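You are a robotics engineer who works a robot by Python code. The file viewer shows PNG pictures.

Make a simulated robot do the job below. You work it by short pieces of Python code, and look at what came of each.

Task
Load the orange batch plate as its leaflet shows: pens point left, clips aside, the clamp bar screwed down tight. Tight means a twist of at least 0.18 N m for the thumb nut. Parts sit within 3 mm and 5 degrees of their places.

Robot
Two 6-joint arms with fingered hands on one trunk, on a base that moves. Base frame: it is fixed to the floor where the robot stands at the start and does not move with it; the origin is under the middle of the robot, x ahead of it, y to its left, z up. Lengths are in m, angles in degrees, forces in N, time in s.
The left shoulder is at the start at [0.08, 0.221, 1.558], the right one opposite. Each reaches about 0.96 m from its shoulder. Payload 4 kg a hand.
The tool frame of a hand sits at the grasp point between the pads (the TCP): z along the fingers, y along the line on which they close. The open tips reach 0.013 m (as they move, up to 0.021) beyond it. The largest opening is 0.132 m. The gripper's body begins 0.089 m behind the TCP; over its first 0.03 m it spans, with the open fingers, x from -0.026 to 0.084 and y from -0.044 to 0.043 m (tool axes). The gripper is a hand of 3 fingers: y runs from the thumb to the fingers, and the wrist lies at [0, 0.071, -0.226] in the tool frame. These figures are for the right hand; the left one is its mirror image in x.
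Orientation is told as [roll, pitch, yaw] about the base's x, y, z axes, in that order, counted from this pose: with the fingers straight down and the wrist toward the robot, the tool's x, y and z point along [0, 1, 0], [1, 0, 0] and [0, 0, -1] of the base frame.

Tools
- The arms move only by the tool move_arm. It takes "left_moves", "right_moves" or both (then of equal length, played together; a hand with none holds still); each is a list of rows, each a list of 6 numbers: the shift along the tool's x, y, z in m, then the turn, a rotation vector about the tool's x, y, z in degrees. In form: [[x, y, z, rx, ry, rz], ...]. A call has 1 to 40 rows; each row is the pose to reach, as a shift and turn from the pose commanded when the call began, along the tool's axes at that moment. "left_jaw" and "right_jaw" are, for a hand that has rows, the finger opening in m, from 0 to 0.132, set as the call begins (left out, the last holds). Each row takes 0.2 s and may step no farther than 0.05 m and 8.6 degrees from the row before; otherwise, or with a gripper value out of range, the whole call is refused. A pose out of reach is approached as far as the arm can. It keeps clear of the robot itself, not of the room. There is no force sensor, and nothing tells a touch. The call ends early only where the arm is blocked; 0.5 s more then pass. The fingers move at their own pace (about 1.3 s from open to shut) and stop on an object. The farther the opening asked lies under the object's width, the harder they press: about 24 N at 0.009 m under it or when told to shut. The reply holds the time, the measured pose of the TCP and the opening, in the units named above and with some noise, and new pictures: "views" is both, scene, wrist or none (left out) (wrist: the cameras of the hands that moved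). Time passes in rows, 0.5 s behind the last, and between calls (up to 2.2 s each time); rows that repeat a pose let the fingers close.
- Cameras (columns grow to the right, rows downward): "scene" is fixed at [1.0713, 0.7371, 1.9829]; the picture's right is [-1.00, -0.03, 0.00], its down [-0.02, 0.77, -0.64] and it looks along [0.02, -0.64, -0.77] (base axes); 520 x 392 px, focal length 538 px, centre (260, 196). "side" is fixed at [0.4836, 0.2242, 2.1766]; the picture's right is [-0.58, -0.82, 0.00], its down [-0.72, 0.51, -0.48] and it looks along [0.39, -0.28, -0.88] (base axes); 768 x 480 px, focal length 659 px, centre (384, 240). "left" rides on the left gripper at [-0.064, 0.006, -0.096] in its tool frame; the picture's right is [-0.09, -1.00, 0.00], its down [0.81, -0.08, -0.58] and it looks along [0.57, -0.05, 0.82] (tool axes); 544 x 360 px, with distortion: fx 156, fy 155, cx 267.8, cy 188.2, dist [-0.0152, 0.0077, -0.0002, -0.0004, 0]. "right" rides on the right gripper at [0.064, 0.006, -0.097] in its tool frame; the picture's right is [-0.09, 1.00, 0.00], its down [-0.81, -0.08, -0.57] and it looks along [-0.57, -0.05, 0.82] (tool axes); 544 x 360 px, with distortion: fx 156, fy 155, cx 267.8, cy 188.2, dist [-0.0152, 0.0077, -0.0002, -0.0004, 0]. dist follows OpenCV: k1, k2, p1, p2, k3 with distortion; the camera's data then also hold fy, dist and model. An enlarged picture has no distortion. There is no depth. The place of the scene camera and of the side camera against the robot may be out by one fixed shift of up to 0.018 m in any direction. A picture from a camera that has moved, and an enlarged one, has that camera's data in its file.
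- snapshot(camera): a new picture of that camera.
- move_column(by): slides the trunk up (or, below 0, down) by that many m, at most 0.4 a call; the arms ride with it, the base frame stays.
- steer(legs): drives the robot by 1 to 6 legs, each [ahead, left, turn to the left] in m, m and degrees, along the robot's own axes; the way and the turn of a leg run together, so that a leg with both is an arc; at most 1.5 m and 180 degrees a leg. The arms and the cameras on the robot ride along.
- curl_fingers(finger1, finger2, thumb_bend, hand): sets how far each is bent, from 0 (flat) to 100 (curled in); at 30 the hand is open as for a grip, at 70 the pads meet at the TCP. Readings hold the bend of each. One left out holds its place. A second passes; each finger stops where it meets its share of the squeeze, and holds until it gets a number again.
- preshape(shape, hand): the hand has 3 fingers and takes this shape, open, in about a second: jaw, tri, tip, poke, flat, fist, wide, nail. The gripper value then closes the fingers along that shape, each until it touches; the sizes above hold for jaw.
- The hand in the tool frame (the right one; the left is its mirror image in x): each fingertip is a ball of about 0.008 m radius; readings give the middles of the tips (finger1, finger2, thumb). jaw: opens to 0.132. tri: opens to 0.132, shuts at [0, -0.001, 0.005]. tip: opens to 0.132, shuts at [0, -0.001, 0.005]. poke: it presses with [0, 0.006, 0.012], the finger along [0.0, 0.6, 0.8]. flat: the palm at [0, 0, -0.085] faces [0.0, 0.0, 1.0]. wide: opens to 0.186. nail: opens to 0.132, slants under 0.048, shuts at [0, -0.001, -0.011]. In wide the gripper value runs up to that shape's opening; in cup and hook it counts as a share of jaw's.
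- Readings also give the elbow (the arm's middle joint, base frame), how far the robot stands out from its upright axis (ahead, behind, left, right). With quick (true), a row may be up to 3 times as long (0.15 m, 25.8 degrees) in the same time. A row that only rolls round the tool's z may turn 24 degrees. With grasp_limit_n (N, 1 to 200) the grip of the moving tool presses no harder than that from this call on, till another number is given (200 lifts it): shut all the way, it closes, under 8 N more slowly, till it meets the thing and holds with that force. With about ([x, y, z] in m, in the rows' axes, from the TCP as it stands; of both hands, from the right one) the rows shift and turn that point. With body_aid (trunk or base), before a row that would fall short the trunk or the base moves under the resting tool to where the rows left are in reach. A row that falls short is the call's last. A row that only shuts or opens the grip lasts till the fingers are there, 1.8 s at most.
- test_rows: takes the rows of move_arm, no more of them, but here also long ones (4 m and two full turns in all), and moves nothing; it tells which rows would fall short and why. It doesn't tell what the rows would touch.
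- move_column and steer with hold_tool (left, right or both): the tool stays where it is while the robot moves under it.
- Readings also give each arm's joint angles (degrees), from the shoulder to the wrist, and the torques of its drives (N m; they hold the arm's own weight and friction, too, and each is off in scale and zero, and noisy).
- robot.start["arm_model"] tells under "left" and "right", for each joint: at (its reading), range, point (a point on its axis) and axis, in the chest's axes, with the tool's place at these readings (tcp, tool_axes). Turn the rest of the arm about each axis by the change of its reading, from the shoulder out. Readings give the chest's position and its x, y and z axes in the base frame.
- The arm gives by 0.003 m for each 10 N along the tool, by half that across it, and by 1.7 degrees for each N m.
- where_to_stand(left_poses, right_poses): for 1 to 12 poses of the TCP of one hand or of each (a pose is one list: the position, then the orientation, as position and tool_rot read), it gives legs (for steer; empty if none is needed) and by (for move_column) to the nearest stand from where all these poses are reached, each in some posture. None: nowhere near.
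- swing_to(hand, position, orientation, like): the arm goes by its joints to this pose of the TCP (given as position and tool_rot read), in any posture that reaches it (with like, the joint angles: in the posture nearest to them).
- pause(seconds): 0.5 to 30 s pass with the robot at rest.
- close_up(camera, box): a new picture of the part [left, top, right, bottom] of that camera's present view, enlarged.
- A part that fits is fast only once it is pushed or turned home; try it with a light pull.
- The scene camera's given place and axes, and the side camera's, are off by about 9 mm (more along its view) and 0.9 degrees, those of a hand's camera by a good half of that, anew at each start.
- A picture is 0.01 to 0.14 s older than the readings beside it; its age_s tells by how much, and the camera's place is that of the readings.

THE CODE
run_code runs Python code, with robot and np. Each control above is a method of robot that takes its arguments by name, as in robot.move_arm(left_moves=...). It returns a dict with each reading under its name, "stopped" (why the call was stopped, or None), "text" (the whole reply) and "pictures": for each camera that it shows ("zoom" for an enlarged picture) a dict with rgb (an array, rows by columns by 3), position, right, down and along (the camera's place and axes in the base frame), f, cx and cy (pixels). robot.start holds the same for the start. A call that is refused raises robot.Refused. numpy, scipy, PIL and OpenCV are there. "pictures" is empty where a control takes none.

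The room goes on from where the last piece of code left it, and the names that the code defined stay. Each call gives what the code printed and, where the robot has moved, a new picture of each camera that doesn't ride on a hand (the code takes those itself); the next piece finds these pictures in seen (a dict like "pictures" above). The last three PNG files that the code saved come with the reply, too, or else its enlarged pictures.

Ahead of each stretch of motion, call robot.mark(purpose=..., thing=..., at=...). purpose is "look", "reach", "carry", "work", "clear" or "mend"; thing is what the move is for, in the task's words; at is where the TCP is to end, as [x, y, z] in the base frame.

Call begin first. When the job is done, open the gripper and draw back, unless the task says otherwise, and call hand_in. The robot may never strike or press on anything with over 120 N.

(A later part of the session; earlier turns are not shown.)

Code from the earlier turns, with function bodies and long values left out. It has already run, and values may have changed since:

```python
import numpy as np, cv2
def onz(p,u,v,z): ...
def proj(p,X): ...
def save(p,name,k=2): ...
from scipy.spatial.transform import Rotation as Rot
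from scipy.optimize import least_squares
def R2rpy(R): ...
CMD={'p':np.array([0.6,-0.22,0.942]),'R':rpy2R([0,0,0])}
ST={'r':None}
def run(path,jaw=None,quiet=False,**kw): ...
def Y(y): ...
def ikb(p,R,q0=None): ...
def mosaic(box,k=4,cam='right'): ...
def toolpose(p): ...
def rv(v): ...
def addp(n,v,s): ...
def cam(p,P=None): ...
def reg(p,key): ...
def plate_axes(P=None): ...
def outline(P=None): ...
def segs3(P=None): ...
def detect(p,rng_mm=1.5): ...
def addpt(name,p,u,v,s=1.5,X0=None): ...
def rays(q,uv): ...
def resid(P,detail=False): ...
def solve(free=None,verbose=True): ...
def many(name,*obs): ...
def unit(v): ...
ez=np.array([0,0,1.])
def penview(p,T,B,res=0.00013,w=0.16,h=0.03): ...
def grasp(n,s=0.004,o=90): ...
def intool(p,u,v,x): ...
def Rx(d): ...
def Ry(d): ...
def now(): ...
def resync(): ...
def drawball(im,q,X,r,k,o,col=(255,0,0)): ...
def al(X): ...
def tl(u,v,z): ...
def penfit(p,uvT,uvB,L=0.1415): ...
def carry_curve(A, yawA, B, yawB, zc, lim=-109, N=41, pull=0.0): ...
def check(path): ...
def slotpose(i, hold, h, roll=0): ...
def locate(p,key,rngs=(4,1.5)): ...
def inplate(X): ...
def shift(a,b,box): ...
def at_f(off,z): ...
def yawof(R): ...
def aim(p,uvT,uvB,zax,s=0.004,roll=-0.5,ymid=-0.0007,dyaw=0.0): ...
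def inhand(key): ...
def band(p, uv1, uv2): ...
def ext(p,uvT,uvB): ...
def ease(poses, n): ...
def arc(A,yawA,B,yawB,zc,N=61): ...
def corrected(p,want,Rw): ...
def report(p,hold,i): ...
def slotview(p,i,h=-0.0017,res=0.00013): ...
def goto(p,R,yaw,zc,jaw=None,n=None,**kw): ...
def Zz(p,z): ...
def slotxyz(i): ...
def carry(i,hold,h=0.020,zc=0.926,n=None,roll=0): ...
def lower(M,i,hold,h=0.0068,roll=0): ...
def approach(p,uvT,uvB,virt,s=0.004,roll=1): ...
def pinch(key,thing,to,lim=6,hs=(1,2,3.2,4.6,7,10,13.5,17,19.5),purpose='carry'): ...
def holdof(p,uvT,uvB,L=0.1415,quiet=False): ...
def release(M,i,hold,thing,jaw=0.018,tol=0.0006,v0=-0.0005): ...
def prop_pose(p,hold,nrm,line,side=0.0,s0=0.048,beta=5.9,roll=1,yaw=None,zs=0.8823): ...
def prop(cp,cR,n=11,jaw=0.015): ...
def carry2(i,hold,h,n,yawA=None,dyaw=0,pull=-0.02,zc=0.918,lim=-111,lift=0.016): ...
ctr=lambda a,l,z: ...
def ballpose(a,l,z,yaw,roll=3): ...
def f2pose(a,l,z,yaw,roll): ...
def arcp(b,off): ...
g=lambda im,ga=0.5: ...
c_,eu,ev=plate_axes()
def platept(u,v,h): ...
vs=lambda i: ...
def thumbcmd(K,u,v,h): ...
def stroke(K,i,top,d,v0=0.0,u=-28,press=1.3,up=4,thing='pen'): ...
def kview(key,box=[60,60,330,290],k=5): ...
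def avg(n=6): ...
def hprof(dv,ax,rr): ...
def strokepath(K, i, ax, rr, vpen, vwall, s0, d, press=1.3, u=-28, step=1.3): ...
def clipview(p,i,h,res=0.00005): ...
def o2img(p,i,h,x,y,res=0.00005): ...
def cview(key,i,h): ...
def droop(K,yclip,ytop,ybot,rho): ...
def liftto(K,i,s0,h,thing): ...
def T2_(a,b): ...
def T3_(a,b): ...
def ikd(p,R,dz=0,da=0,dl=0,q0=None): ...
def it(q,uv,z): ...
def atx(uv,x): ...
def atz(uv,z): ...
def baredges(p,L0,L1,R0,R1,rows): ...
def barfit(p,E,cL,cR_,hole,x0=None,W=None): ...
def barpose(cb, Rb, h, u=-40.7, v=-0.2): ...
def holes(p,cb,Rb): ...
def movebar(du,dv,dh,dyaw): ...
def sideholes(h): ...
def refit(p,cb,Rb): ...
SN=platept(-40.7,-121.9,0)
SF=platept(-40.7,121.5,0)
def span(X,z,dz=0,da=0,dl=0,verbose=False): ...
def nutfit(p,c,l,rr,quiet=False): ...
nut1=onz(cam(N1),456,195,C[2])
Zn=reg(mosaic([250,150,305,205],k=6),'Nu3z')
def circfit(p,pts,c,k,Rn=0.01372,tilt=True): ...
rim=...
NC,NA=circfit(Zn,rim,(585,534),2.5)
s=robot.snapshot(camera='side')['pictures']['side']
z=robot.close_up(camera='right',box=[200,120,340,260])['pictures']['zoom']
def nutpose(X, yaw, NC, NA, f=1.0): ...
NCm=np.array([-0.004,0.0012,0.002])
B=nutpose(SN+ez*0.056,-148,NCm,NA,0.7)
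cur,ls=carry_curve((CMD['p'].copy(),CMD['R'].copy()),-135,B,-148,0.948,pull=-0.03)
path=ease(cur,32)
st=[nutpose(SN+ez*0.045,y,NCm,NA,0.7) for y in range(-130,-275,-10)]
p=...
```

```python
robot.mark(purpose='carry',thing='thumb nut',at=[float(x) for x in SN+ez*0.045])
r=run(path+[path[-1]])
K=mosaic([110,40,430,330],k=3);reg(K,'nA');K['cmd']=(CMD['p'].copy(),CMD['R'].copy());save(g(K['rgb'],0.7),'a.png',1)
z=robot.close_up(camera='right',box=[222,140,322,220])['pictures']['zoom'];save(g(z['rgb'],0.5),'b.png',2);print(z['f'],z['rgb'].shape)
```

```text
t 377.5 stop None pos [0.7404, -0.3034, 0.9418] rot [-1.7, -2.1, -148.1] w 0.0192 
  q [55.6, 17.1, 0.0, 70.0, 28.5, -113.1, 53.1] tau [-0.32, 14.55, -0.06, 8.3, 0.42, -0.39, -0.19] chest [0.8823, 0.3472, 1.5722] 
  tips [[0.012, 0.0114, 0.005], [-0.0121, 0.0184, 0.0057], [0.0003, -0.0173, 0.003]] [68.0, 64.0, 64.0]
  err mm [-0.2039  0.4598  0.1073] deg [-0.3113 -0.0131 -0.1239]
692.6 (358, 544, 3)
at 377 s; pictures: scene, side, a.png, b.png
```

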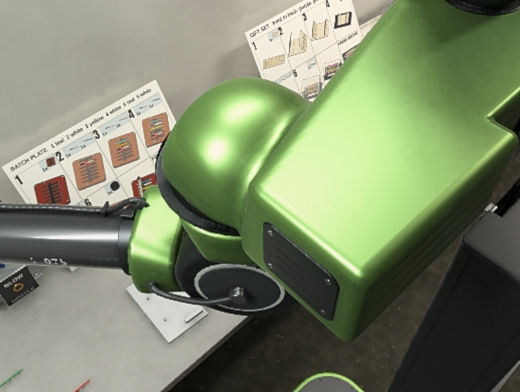

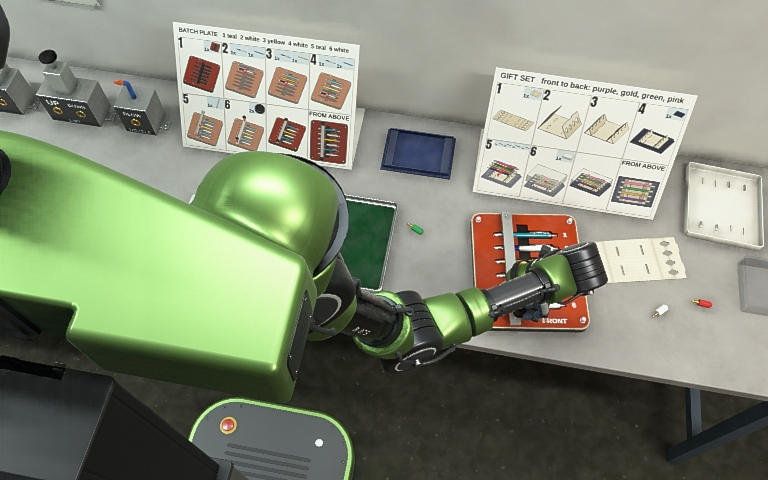

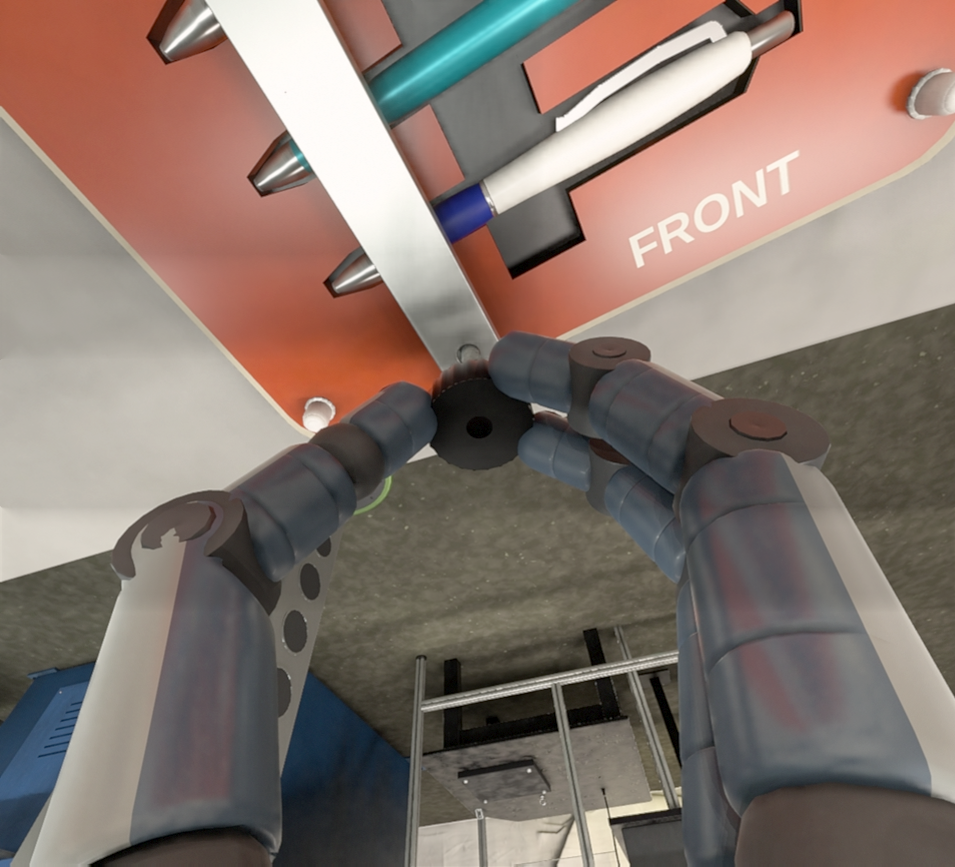

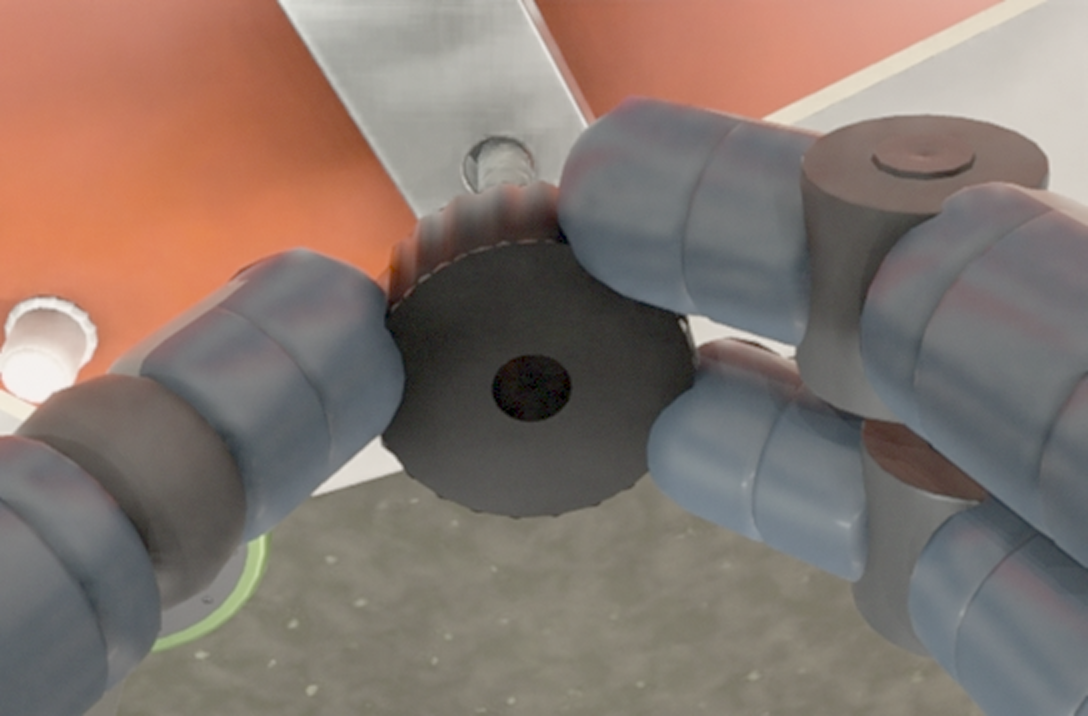

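```python
t,R=locate(K,'nA');print('tool in plate',inplate(t),R2rpy(R))
reg(z,'nA')
pts=[(390,312),(430,275),(480,250),(520,241),(558,240),(680,317),(693,360),(694,385),(648,472),(610,498),(560,515),(515,517),(475,513),(440,499),(405,472),(383,440)]
C1,A1=circfit(z,pts,(531.5,388),2);C0,A0=circfit(z,pts,(531.5,388),2,tilt=False)
for C,A in((C1,A1),(C0,A0)):
    print('top',inplate(t+R@C).round(1),'bottom',inplate(t+R@(C+A*0.019)).round(1),'axis',np.degrees([(R@A)@eu,(R@A)@ev]).round(1))
q=cam(z);im=cv2.resize(g(z['rgb'],0.5),None,fx=2,fy=2,interpolation=cv2.INTER_CUBIC)
def circ(C,n,rad,col):
    e1=unit(np.cross(n,[1,0.1,0]));e2=np.cross(n,e1);a=np.linspace(0,2*np.pi,60);P=C+rad*(np.cos(a)[:,None]*e1+np.sin(a)[:,None]*e2)
    for u,v in proj(q,P):cv2.circle(im,(int(round(u*2+.5)),int(round(v*2+.5))),1,col,-1)
circ(SN+ez*.0145,ez,.004,(0,255,0));circ(SN+ez*.026,ez,.003,(0,255,0))
for d in (0,0.0115):circ(t+R@(C1+A1*d),R@A1,.01372,(255,255,0))
circ(t+R@C1,R@A1,.0032,(255,255,0))
save(im,'b.png',1)
print('hole on bar',inplate(onz(q,499/2,166/2,c_[2]+.0145)))
Sd=mosaic([490,280,560,340],k=6,cam='side');save(g(Sd['rgb'],0.6),'a.png',1.5)
```

```text
nA edges 27 rms px 0.2 corr [-1.12 -0.66  0.01 -0.21  0.24 -0.83]
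tool in plate [ -39.3994 -118.0593   58.0944] [  -1.7099   -2.0358 -148.1078]
nut in tool [-2.5  0.9  2.5] tilt deg [-115.3    1.2] rms 5.65
nut in tool [-3.   0.9  0.7] tilt deg [-0. -0.] rms 1.35
top [ -39.4 -120.8   55.7] bottom [ -45.6 -136.9   47.8] axis [-18.7 -48.6]
top [ -39.7 -121.2   57.5] bottom [ -39.3 -122.    38.5] axis [ 1.2 -2.4]
hole on bar [ -40.8252 -120.8547   14.5   ]
at 377 s; pictures: b.png, a.png
```

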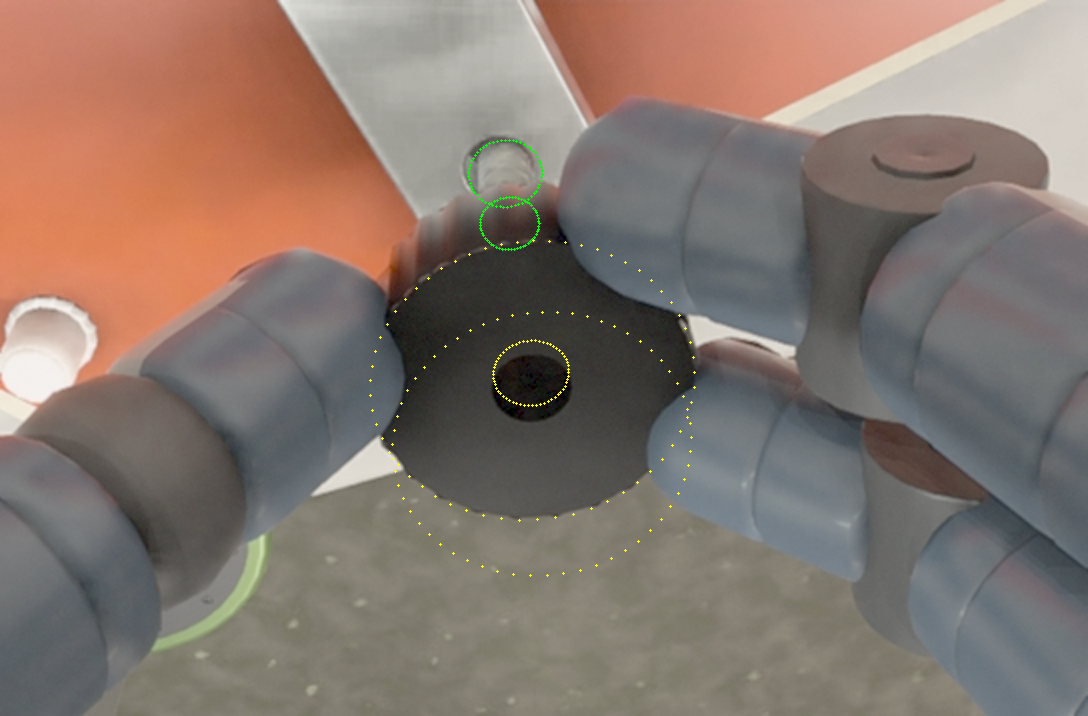

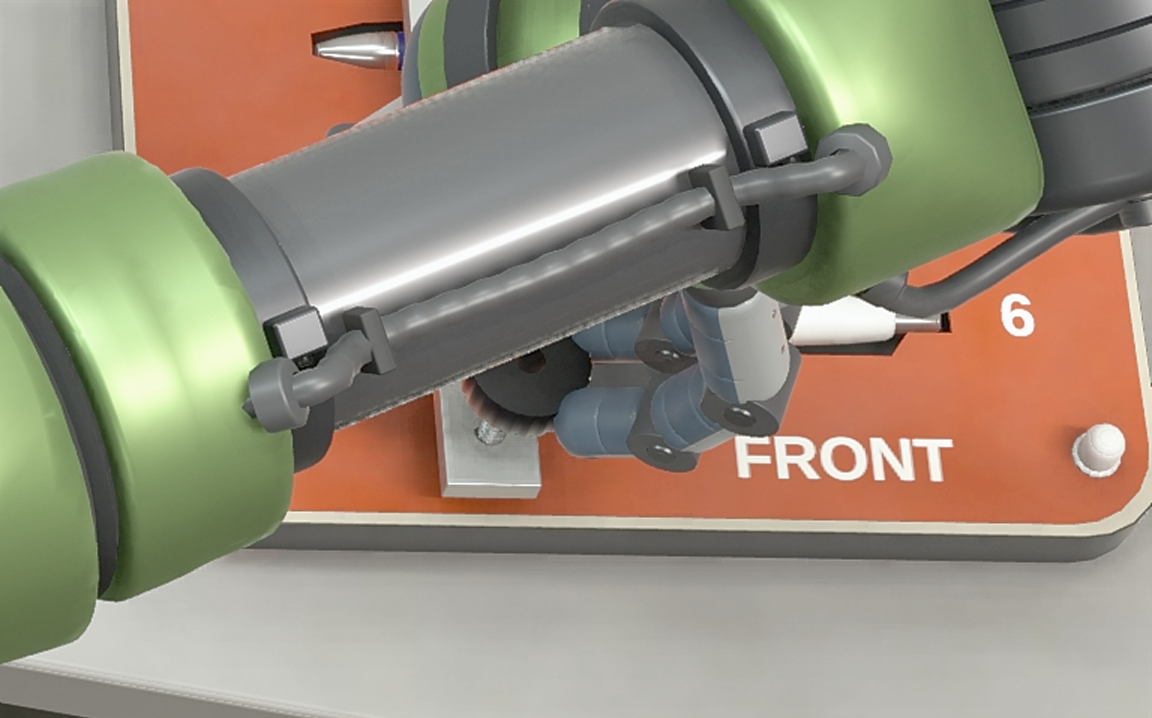

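```python
def circfit(p,pts,c,k,Rn=0.01372,tilt=True,low=None,side=None,hh=0.0115):
    q=cam(p);t,R=q['T'];o=R.T@(q['position']-t);dd=lambda P:np.array([R.T@rays(q,((u-.5*(k-1))/k,(v-.5*(k-1))/k))[0] for u,v in P]);D=dd(pts);dc=dd([c])[0]
    def f(x,tl):
        n=unit(np.array([x[3],x[4],1]));C=x[:3]*1e-3;X=o+D*(((C-o)@n)/(D@n))[:,None];Xc=o+dc*((C-o)@n)/(dc@n)
        e=np.r_[(np.linalg.norm(X-C,axis=1)-Rn)*1e3/0.12,(Xc-C)*1e3/0.1,x[3:]/(0.1 if tl else 1e-4)]
        if low is not None:
            L=dd(low);C2=C+n*hh;X=o+L*(((C2-o)@n)/(L@n))[:,None];e=np.r_[e,(np.linalg.norm(X-C2,axis=1)-Rn)*1e3/0.5]
        return e
    s=least_squares(f,[0,0,3,0,0],args=(False,))
    if tilt:s=least_squares(f,s.x,args=(True,))
    print('nut in tool',s.x[:3].round(1),'tilt deg',np.degrees(s.x[3:]).round(1),'rms',round(np.sqrt(np.mean(s.fun**2)),2));return s.x[:3]*1e-3,unit(np.array([s.x[3],s.x[4],1]))
C1,A1=circfit(z,pts,(531.5,388),2)
C2,A2=circfit(z,pts,(531.5,388),2,low=[(397,246),(420,217),(458,195),(500,185),(540,181)])
qS=cam(reg(dict(Sd),'side'))
for C,A in((C1,A1),(C2,A2),(C0,A0)):
    X=t+R@C;print('top',inplate(X).round(1),'bottom',inplate(t+R@(C+A*0.019)).round(1),'axis',np.degrees([(R@A)@eu,(R@A)@ev]).round(1),'side sees',inplate(onz(qS,530/1.5,359/1.5,X[2])).round(1))
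print('stud top side',inplate(onz(qS,494/1.5,426/1.5,c_[2]+.026)))
im=cv2.resize(g(z['rgb'],0.5),None,fx=2,fy=2,interpolation=cv2.INTER_CUBIC)
for d in (0,0.0115):circ(t+R@(C1+A1*d),R@A1,.01372,(255,255,0))
circ(t+R@C1,R@A1,.0032,(255,255,0));save(im,'b.png',1)
zs=robot.close_up(camera='side',box=[500,300,540,330])['pictures']['zoom'];save(g(zs['rgb'],0.6),'a.png',1.5)
```

```text
nut in tool [-3.3  0.9  1.2] tilt deg [-0.9 -3.2] rms 0.58
nut in tool [-3.3  0.9  1.2] tilt deg [-0.9 -3.2] rms 0.53
top [ -39.8 -121.5   57. ] bottom [ -40.5 -122.1   38. ] axis [-2.1 -1.9] side sees [ -39.9 -121.3   57. ]
top [ -39.8 -121.5   57. ] bottom [ -40.5 -122.1   38. ] axis [-2.1 -1.9] side sees [ -39.9 -121.3   57. ]
top [ -39.7 -121.2   57.5] bottom [ -39.3 -122.    38.5] axis [ 1.2 -2.4] side sees [ -40.  -121.5   57.5]
stud top side [ -42.6701 -125.2419   26.    ]
at 377 s; pictures: b.png, a.png
```

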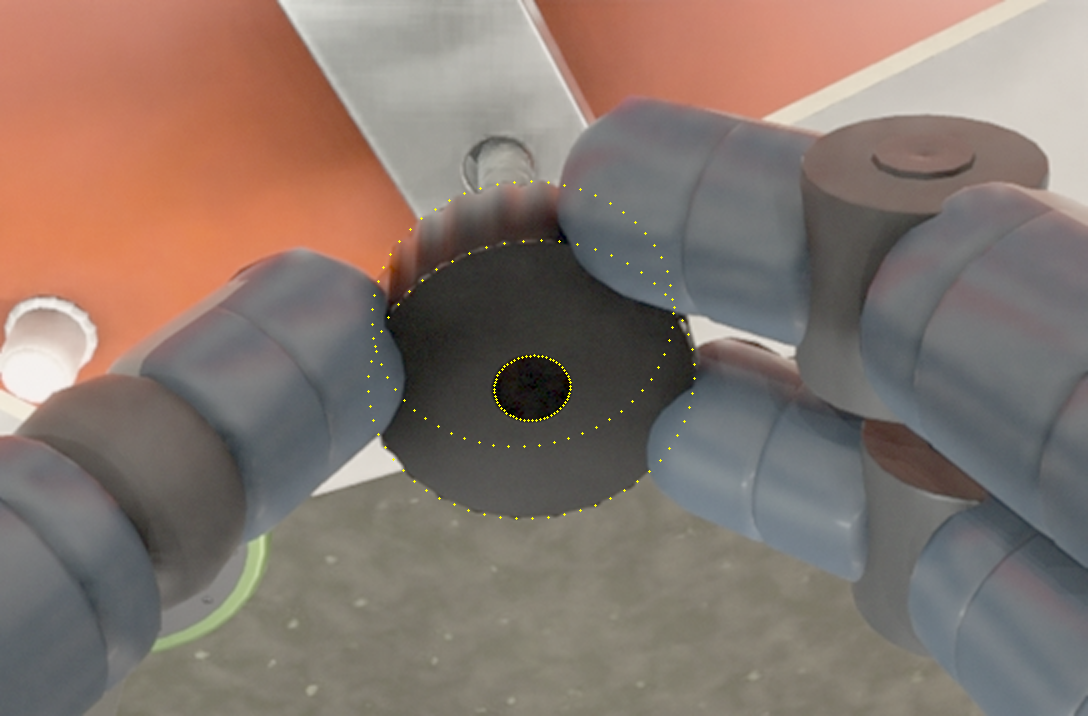

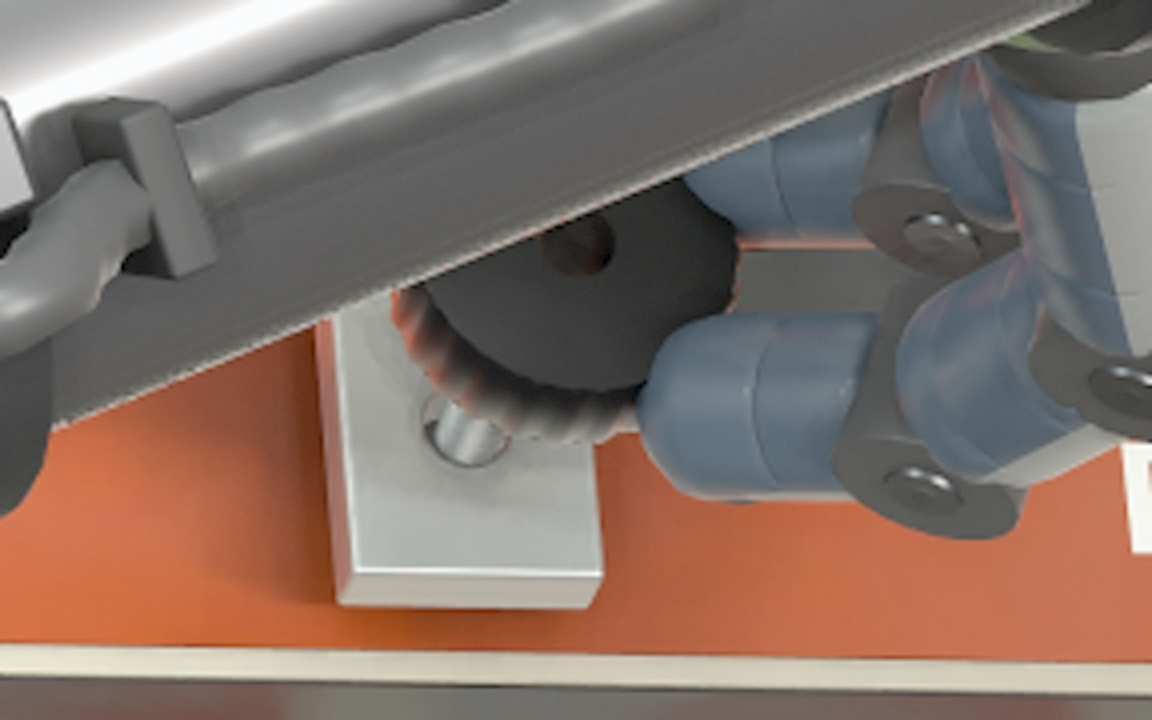

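```python
NC,NA=C1,A1
want,Rw=nutpose(SN+ez*0.0445,-148,NC,NA,0.85)
print(R2rpy(Rw),ikb(want,Rw))
OFF=CMD['p']-t;dRo=CMD['R']@R.T   # command minus seen
print('off',OFF*1e3)
def cmdpose(h,yaw,S=SN,f=0.85):
    p,Rw=nutpose(S+ez*h*1e-3,yaw,NC,NA,f);return p+OFF,dRo@Rw
path=[cmdpose(h,-148) for h in (54,51,48.5,46.5,45,44,44)]
path[0]=((path[0][0]+CMD['p']-ez*0.003)/2,CMD['R']@rv(Rot.from_matrix(CMD['R'].T@path[0][1]).as_rotvec()/2))
if check(path):
    r=run(path)
    def nutlook(key,box=[222,140,322,220]):
        K=mosaic([110,40,430,330],k=3);reg(K,key);K['cmd']=(CMD['p'].copy(),CMD['R'].copy())
        t,R=locate(K,key);print('tool in plate',inplate(t).round(1),R2rpy(R).round(1))
        z=robot.close_up(camera='right',box=box)['pictures']['zoom'];reg(z,key);return K,z,t,R
    K,z,t,R=nutlook('nB');q=cam(z);im=cv2.resize(g(z['rgb'],0.5),None,fx=2,fy=2,interpolation=cv2.INTER_CUBIC)
    for d in (0,0.0115):circ(t+R@(NC+NA*d),R@NA,.01372,(255,255,0))
    circ(t+R@NC,R@NA,.0032,(255,255,0));circ(SN+ez*.0145,ez,.004,(0,255,0));save(im,'b.png',1)
    print('top',inplate(t+R@NC).round(1),'bottom',inplate(t+R@(NC+NA*0.019)).round(1))
    zs=robot.close_up(camera='side',box=[500,300,540,330])['pictures']['zoom'];save(g(zs['rgb'],0.6),'a.png',1.5)
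```

```text
[   0.7533   -2.7321 -148.018 ] (array([  55.6187,   16.051 ,    0.    ,   69.579 ,   28.6305, -109.987 ,   51.0106]), np.float64(1.2503519896697235e-07))
off [ 0.8618  0.516  -0.275 ]
7 rows; min [  55.   16.    0.   69.   29. -112.   51.    0.] max [  55.   17.    0.   71.   29. -110.   53.    0.]
every row is in reach
t 378.9 stop None pos [0.7393, -0.3036, 0.9297] rot [0.9, -2.5, -148.2] w 0.0192 
  q [56.2, 15.9, 0.0, 69.8, 28.9, -110.3, 50.7] tau [-0.35, 14.51, -0.39, 7.51, 0.48, -0.38, -0.16] chest [0.8823, 0.3473, 1.5722] 
  tips [[0.012, 0.0114, 0.005], [-0.0121, 0.0184, 0.0057], [0.0003, -0.0173, 0.003]] [68.0, 64.0, 64.0]
  err mm [-1.5069 -0.8047  0.8667] deg [-0.2706 -0.3363 -0.3082]
nB edges 32 rms px 0.42 corr [-0.47 -0.3   0.67  1.95 -2.36  1.25]
tool in plate [ -39.7 -117.9   46.6] [   0.8   -2.4 -148.3]
top [ -40.1 -121.3   45.4] bottom [ -40.3 -121.2   26.4]
at 379 s; pictures: scene, side, b.png, a.png
```

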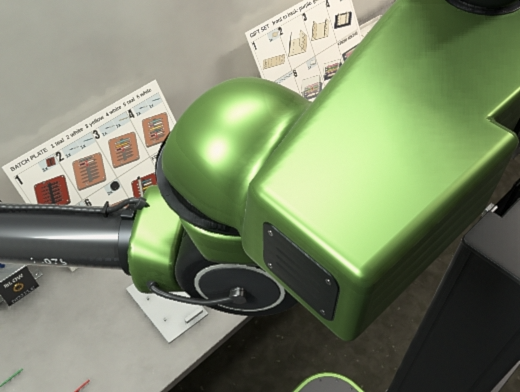

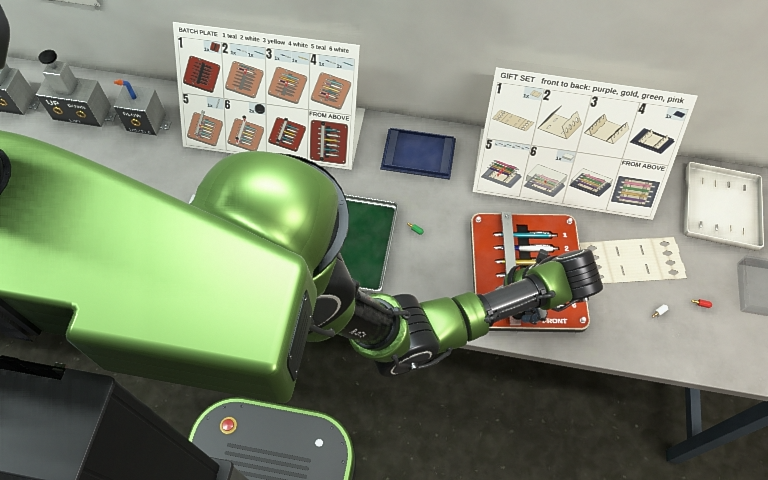

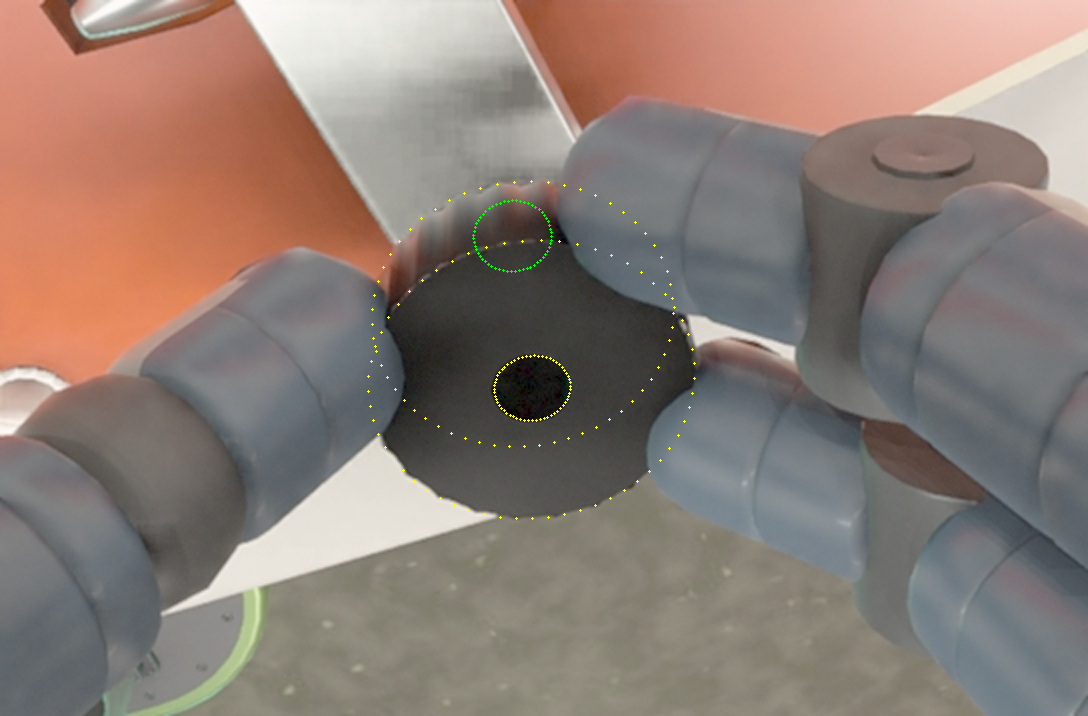

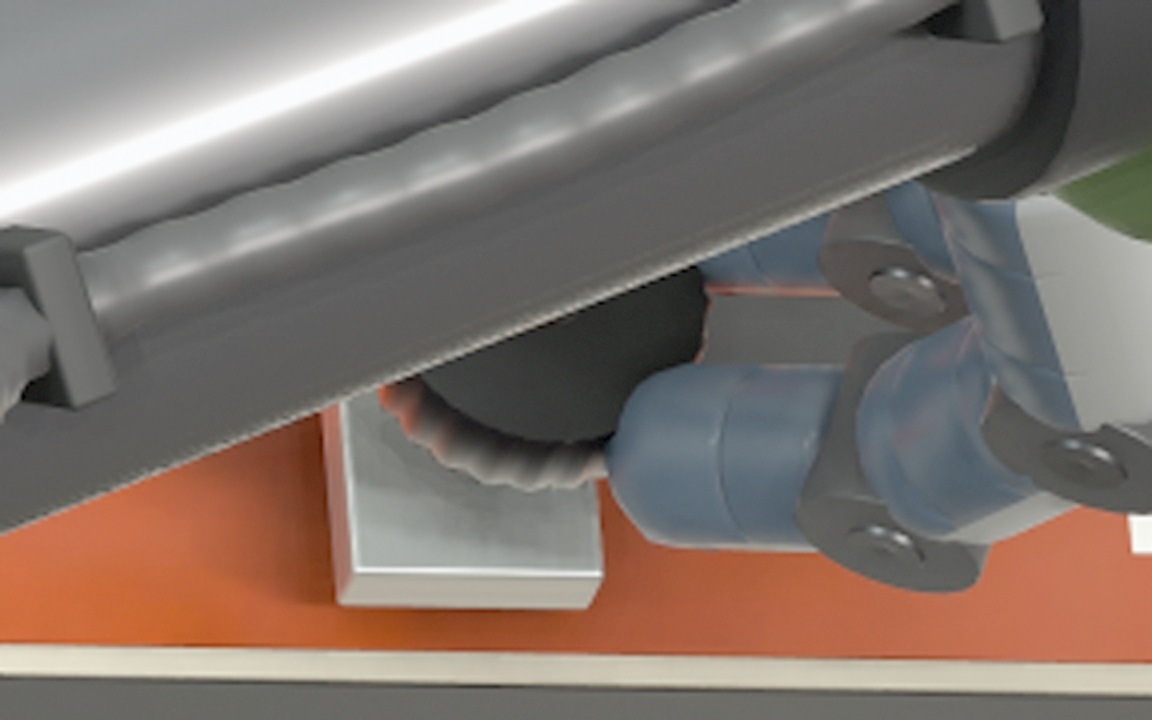

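```python
OFF=OFF-eu*0.0003-ev*0.0006
path=[cmdpose(h,-148) for h in (43.7,43,42,41,41)]
r=run(path)
def nutview(key):
    global q,im,K,z,t,R
    K,z,t,R=nutlook(key);q=cam(z);im=cv2.resize(g(z['rgb'],0.5),None,fx=2,fy=2,interpolation=cv2.INTER_CUBIC)
    for d in (0,0.0115):circ(t+R@(NC+NA*d),R@NA,.01372,(255,255,0))
    circ(t+R@NC,R@NA,.0032,(255,255,0));save(im,'b.png',1)
    print('top',inplate(t+R@NC).round(1),'bottom',inplate(t+R@(NC+NA*0.019)).round(1))
nutview('nC')
zs=robot.close_up(camera='side',box=[500,300,540,330])['pictures']['zoom'];save(g(zs['rgb'],0.6),'a.png',1.5)
```

```text
t 380.3 stop None pos [0.739, -0.3029, 0.9275] rot [0.9, -2.5, -148.2] w 0.0192 
  q [56.3, 16.0, 0.0, 69.1, 28.8, -109.9, 50.4] tau [-0.38, 14.19, -0.14, 8.06, 0.43, -0.36, -0.14] chest [0.8824, 0.3474, 1.5722] 
  tips [[0.012, 0.0114, 0.005], [-0.0121, 0.0184, 0.0057], [0.0003, -0.0173, 0.003]] [68.0, 64.0, 64.0]
  err mm [-1.4937 -0.6979  1.6667] deg [-0.2706 -0.3363 -0.3082]
nC edges 31 rms px 0.41 corr [ 0.07 -1.49 -0.05  0.77 -0.5  -0.1 ]
tool in plate [ -39.5 -118.4   43.7] [   0.8   -2.6 -148.2]
top [ -39.8 -121.8   42.5] bottom [ -40.  -121.7   23.5]
at 380 s; pictures: scene, side, b.png, a.png
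```

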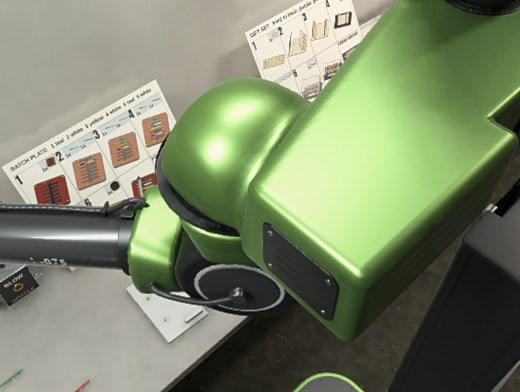

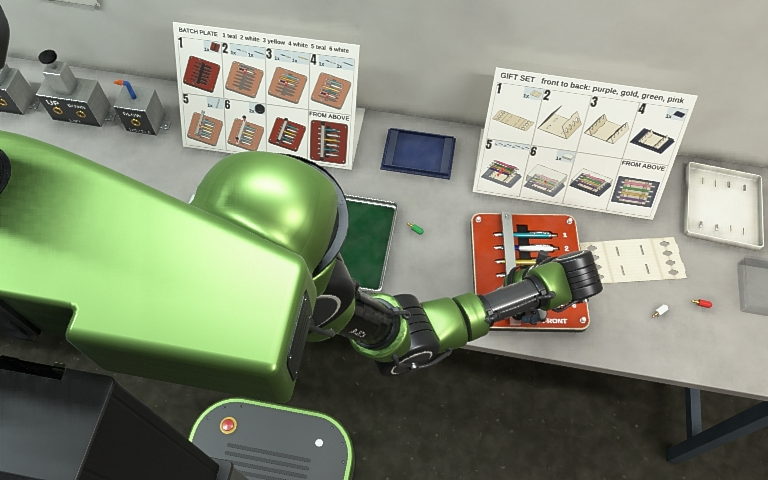

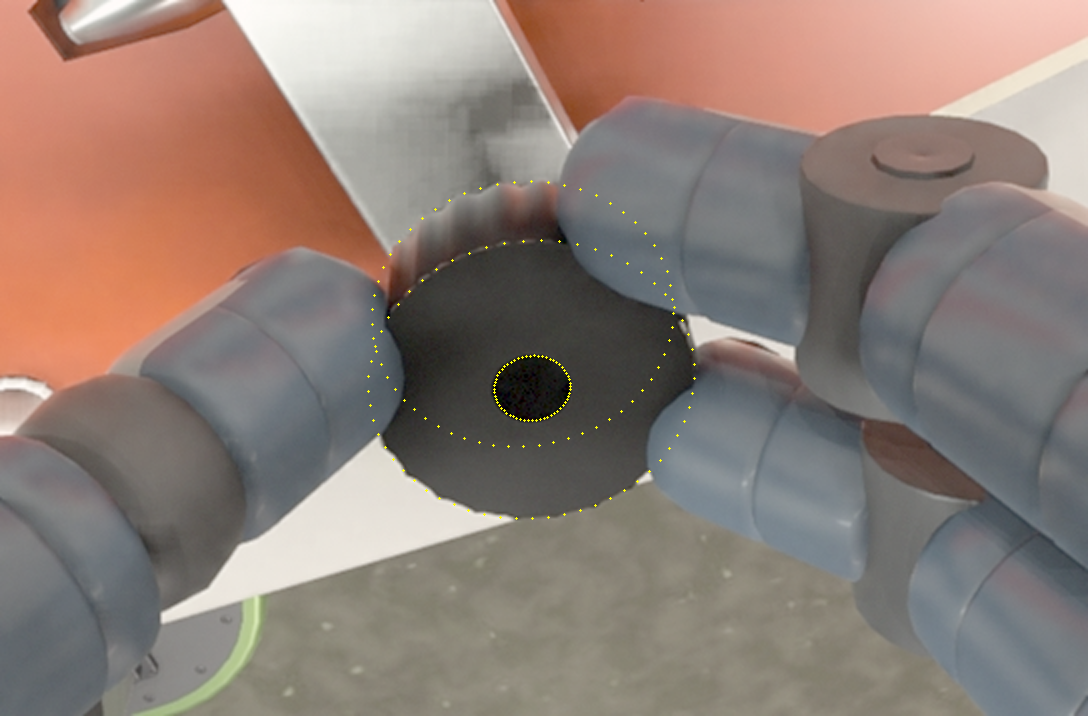

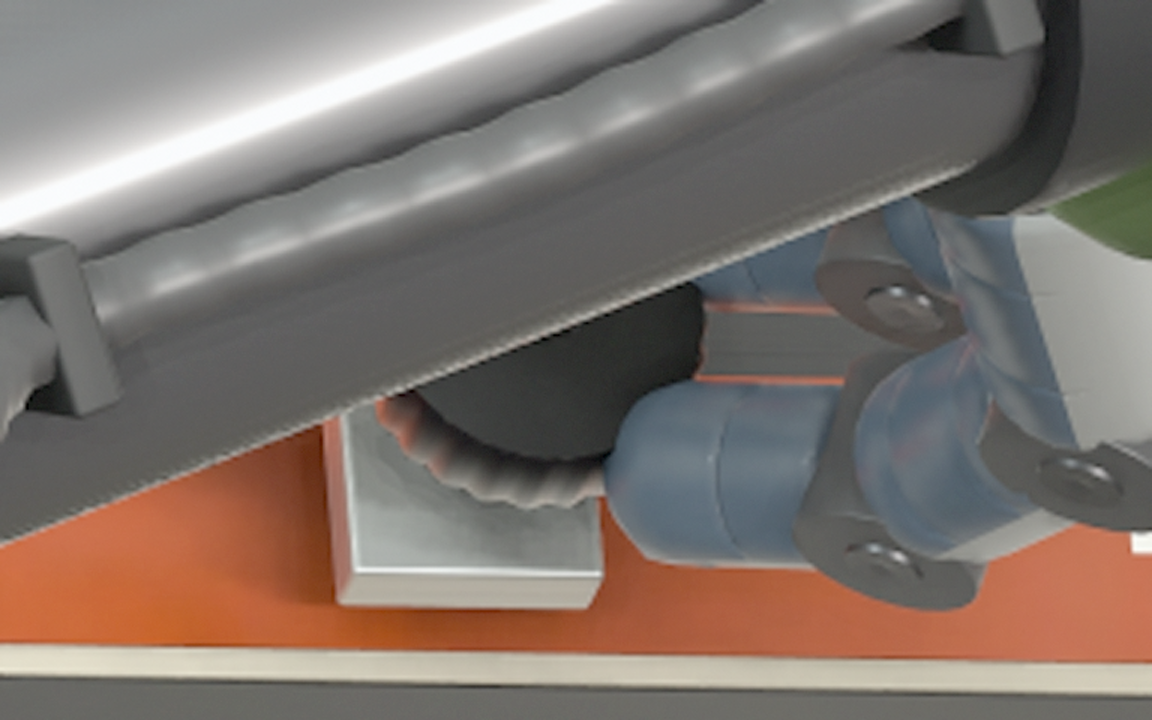

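```python
OFF=OFF-eu*0.0004
r=run([cmdpose(h,-148) for h in (40,39,38,38)])
nutview('nD')
```

```text
t 381.3 stop None pos [0.7391, -0.3018, 0.9237] rot [0.9, -2.5, -148.2] w 0.0192 
  q [56.2, 15.9, 0.0, 68.8, 28.7, -109.4, 50.2] tau [0.22, 14.0, -0.17, 7.66, 0.45, -0.4, -0.2] chest [0.8823, 0.3472, 1.5722] 
  tips [[0.012, 0.0114, 0.005], [-0.0121, 0.0184, 0.0057], [0.0003, -0.0173, 0.003]] [68.0, 64.0, 64.0]
  err mm [-1.6266  0.0769  0.8667] deg [-0.2706 -0.3363 -0.3082]
nD edges 29 rms px 0.53 corr [-0.51 -1.22 -0.01 -0.04 -0.36  0.32]
tool in plate [ -40.8 -118.3   40.3] [   0.8   -2.6 -148.2]
top [ -41.1 -121.7   39.1] bottom [ -41.3 -121.7   20.1]
at 381 s; pictures: scene, side, b.png
```

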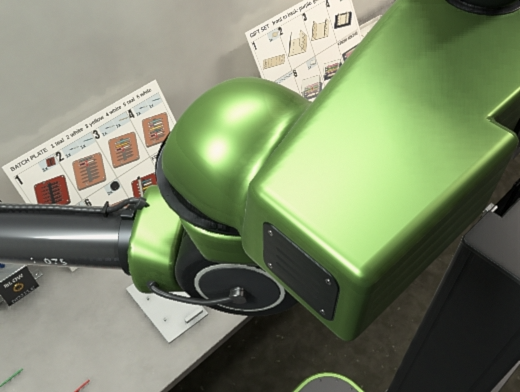

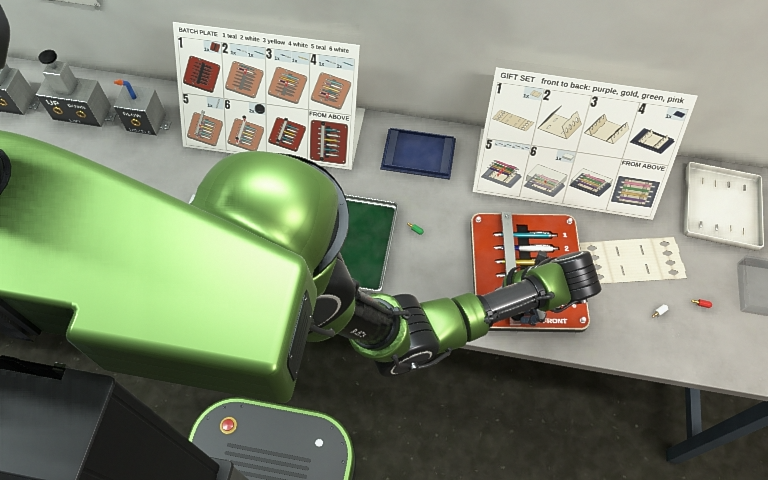

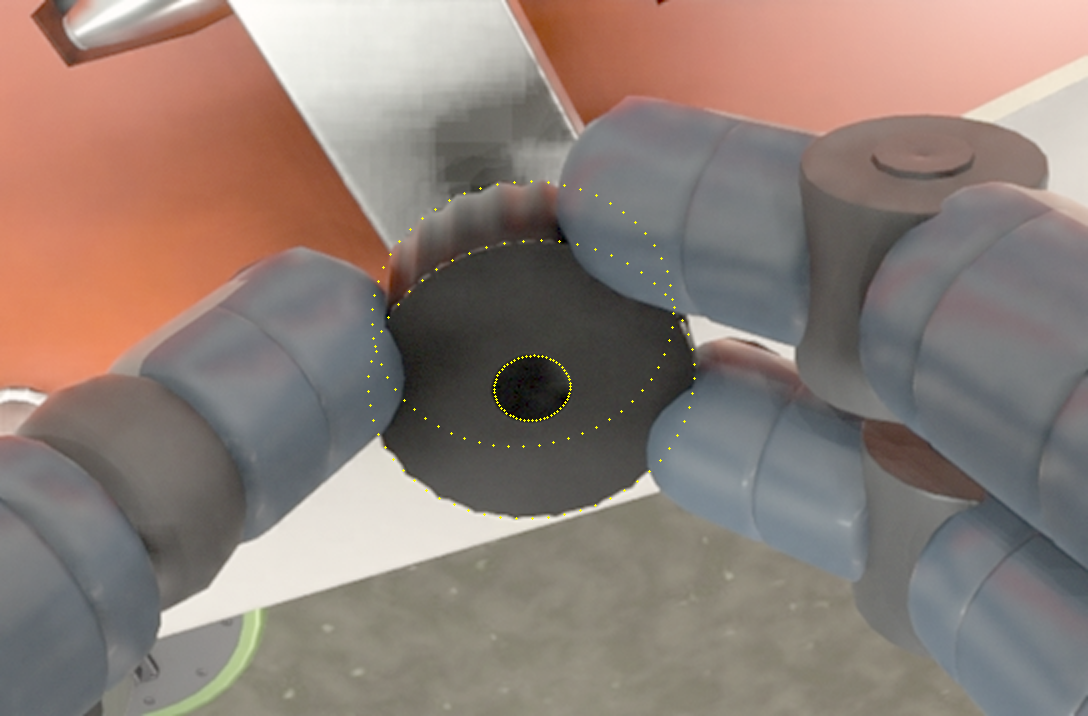

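```python
r=run([cmdpose(h,-148) for h in (37,36,35,35)])
nutview('nE')
```

```text
t 382.7 stop None pos [0.7403, -0.3036, 0.9199] rot [0.9, -2.5, -148.2] w 0.0192 
  q [56.3, 16.1, 0.0, 67.8, 28.6, -108.8, 49.8] tau [-0.11, 13.14, -0.29, 6.64, 0.27, -0.49, -0.09] chest [0.8823, 0.3473, 1.5722] 
  tips [[0.012, 0.0114, 0.005], [-0.0122, 0.0185, 0.0044], [0.0003, -0.0173, 0.003]] [68.0, 64.0, 64.0]
  err mm [-0.4266 -1.7231  0.0667] deg [-0.2706 -0.3363 -0.3082]
nE edges 29 rms px 0.46 corr [ 0.56 -2.    1.25  0.26 -1.72 -0.1 ]
tool in plate [ -40.4 -118.3   36.8] [   0.8   -2.5 -148.3]
top [ -40.8 -121.7   35.6] bottom [ -41.  -121.6   16.6]
at 383 s; pictures: scene, side, b.png
```

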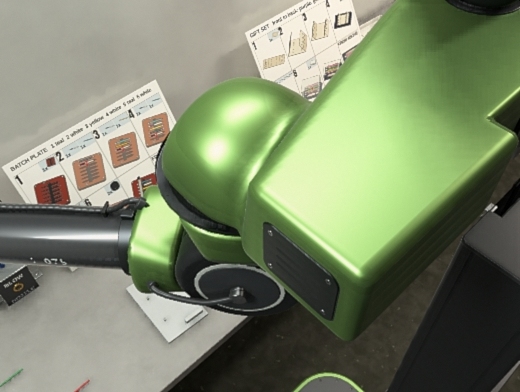

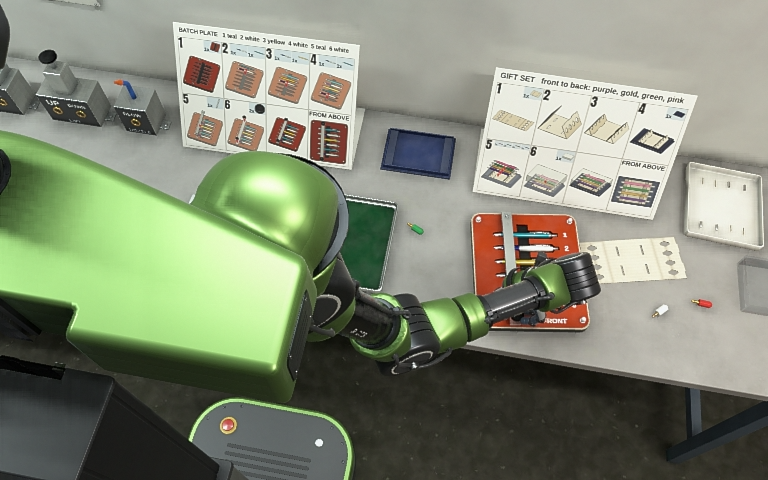

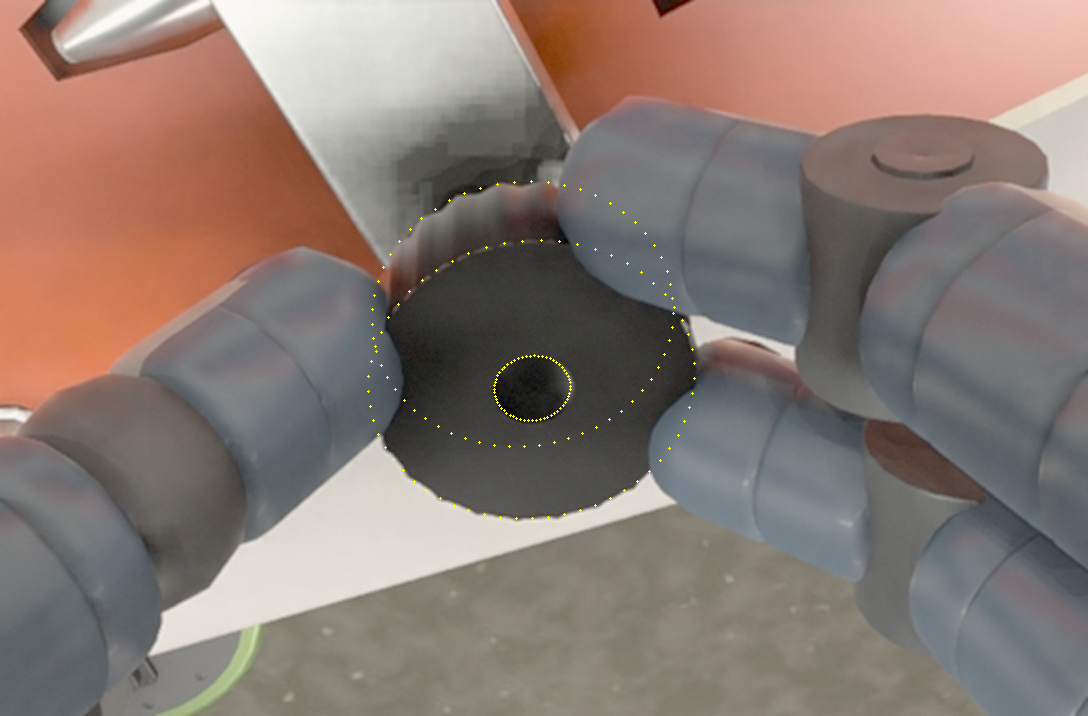

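```python
robot.mark(purpose='work',thing='thumb nut',at=[float(x) for x in SN+ez*0.036])
OFF[:2]=[0.0006,0.0012]
ys=np.linspace(-148,-267,15)[1:];path=[cmdpose(35-0.4*(i+1)/14,y) for i,y in enumerate(ys)]
if check(path):
    r=run(path);nutview('nF');save(g(K['rgb'],0.7),'a.png',1)
```

```text
14 rows; min [  51.    1.    0.   69.    6. -105.   58.    0.] max [ 58.  15.   0.  88.  37. -52. 168.   0.]
every row is in reach
t 386.1 stop None pos [0.7357, -0.3013, 0.9202] rot [0.5, -2.9, 93.2] w 0.019 
  q [51.9, 0.3, 0.0, 87.9, 7.4, -51.6, 166.8] tau [-1.93, 7.99, -0.01, 8.01, 0.76, -0.11, 0.15] chest [0.8816, 0.347, 1.5729] 
  tips [[0.012, 0.0114, 0.005], [-0.0122, 0.0185, 0.0044], [0.0003, -0.0173, 0.003]] [68.0, 64.0, 64.0]
  err mm [ 0.9179 -0.2521  0.7667] deg [-0.0873 -0.3061  0.0726]
nF edges 46 rms px 0.19 corr [-0.81 -0.27  1.07 -0.87 -0.2   2.54]
tool in plate [ -37.7 -123.4   36.2] [ 0.7 -2.8 93.3]
top [ -40.5 -121.5   35. ] bottom [ -40.5 -121.3   16. ]
at 386 s; pictures: scene, side, b.png, a.png
```

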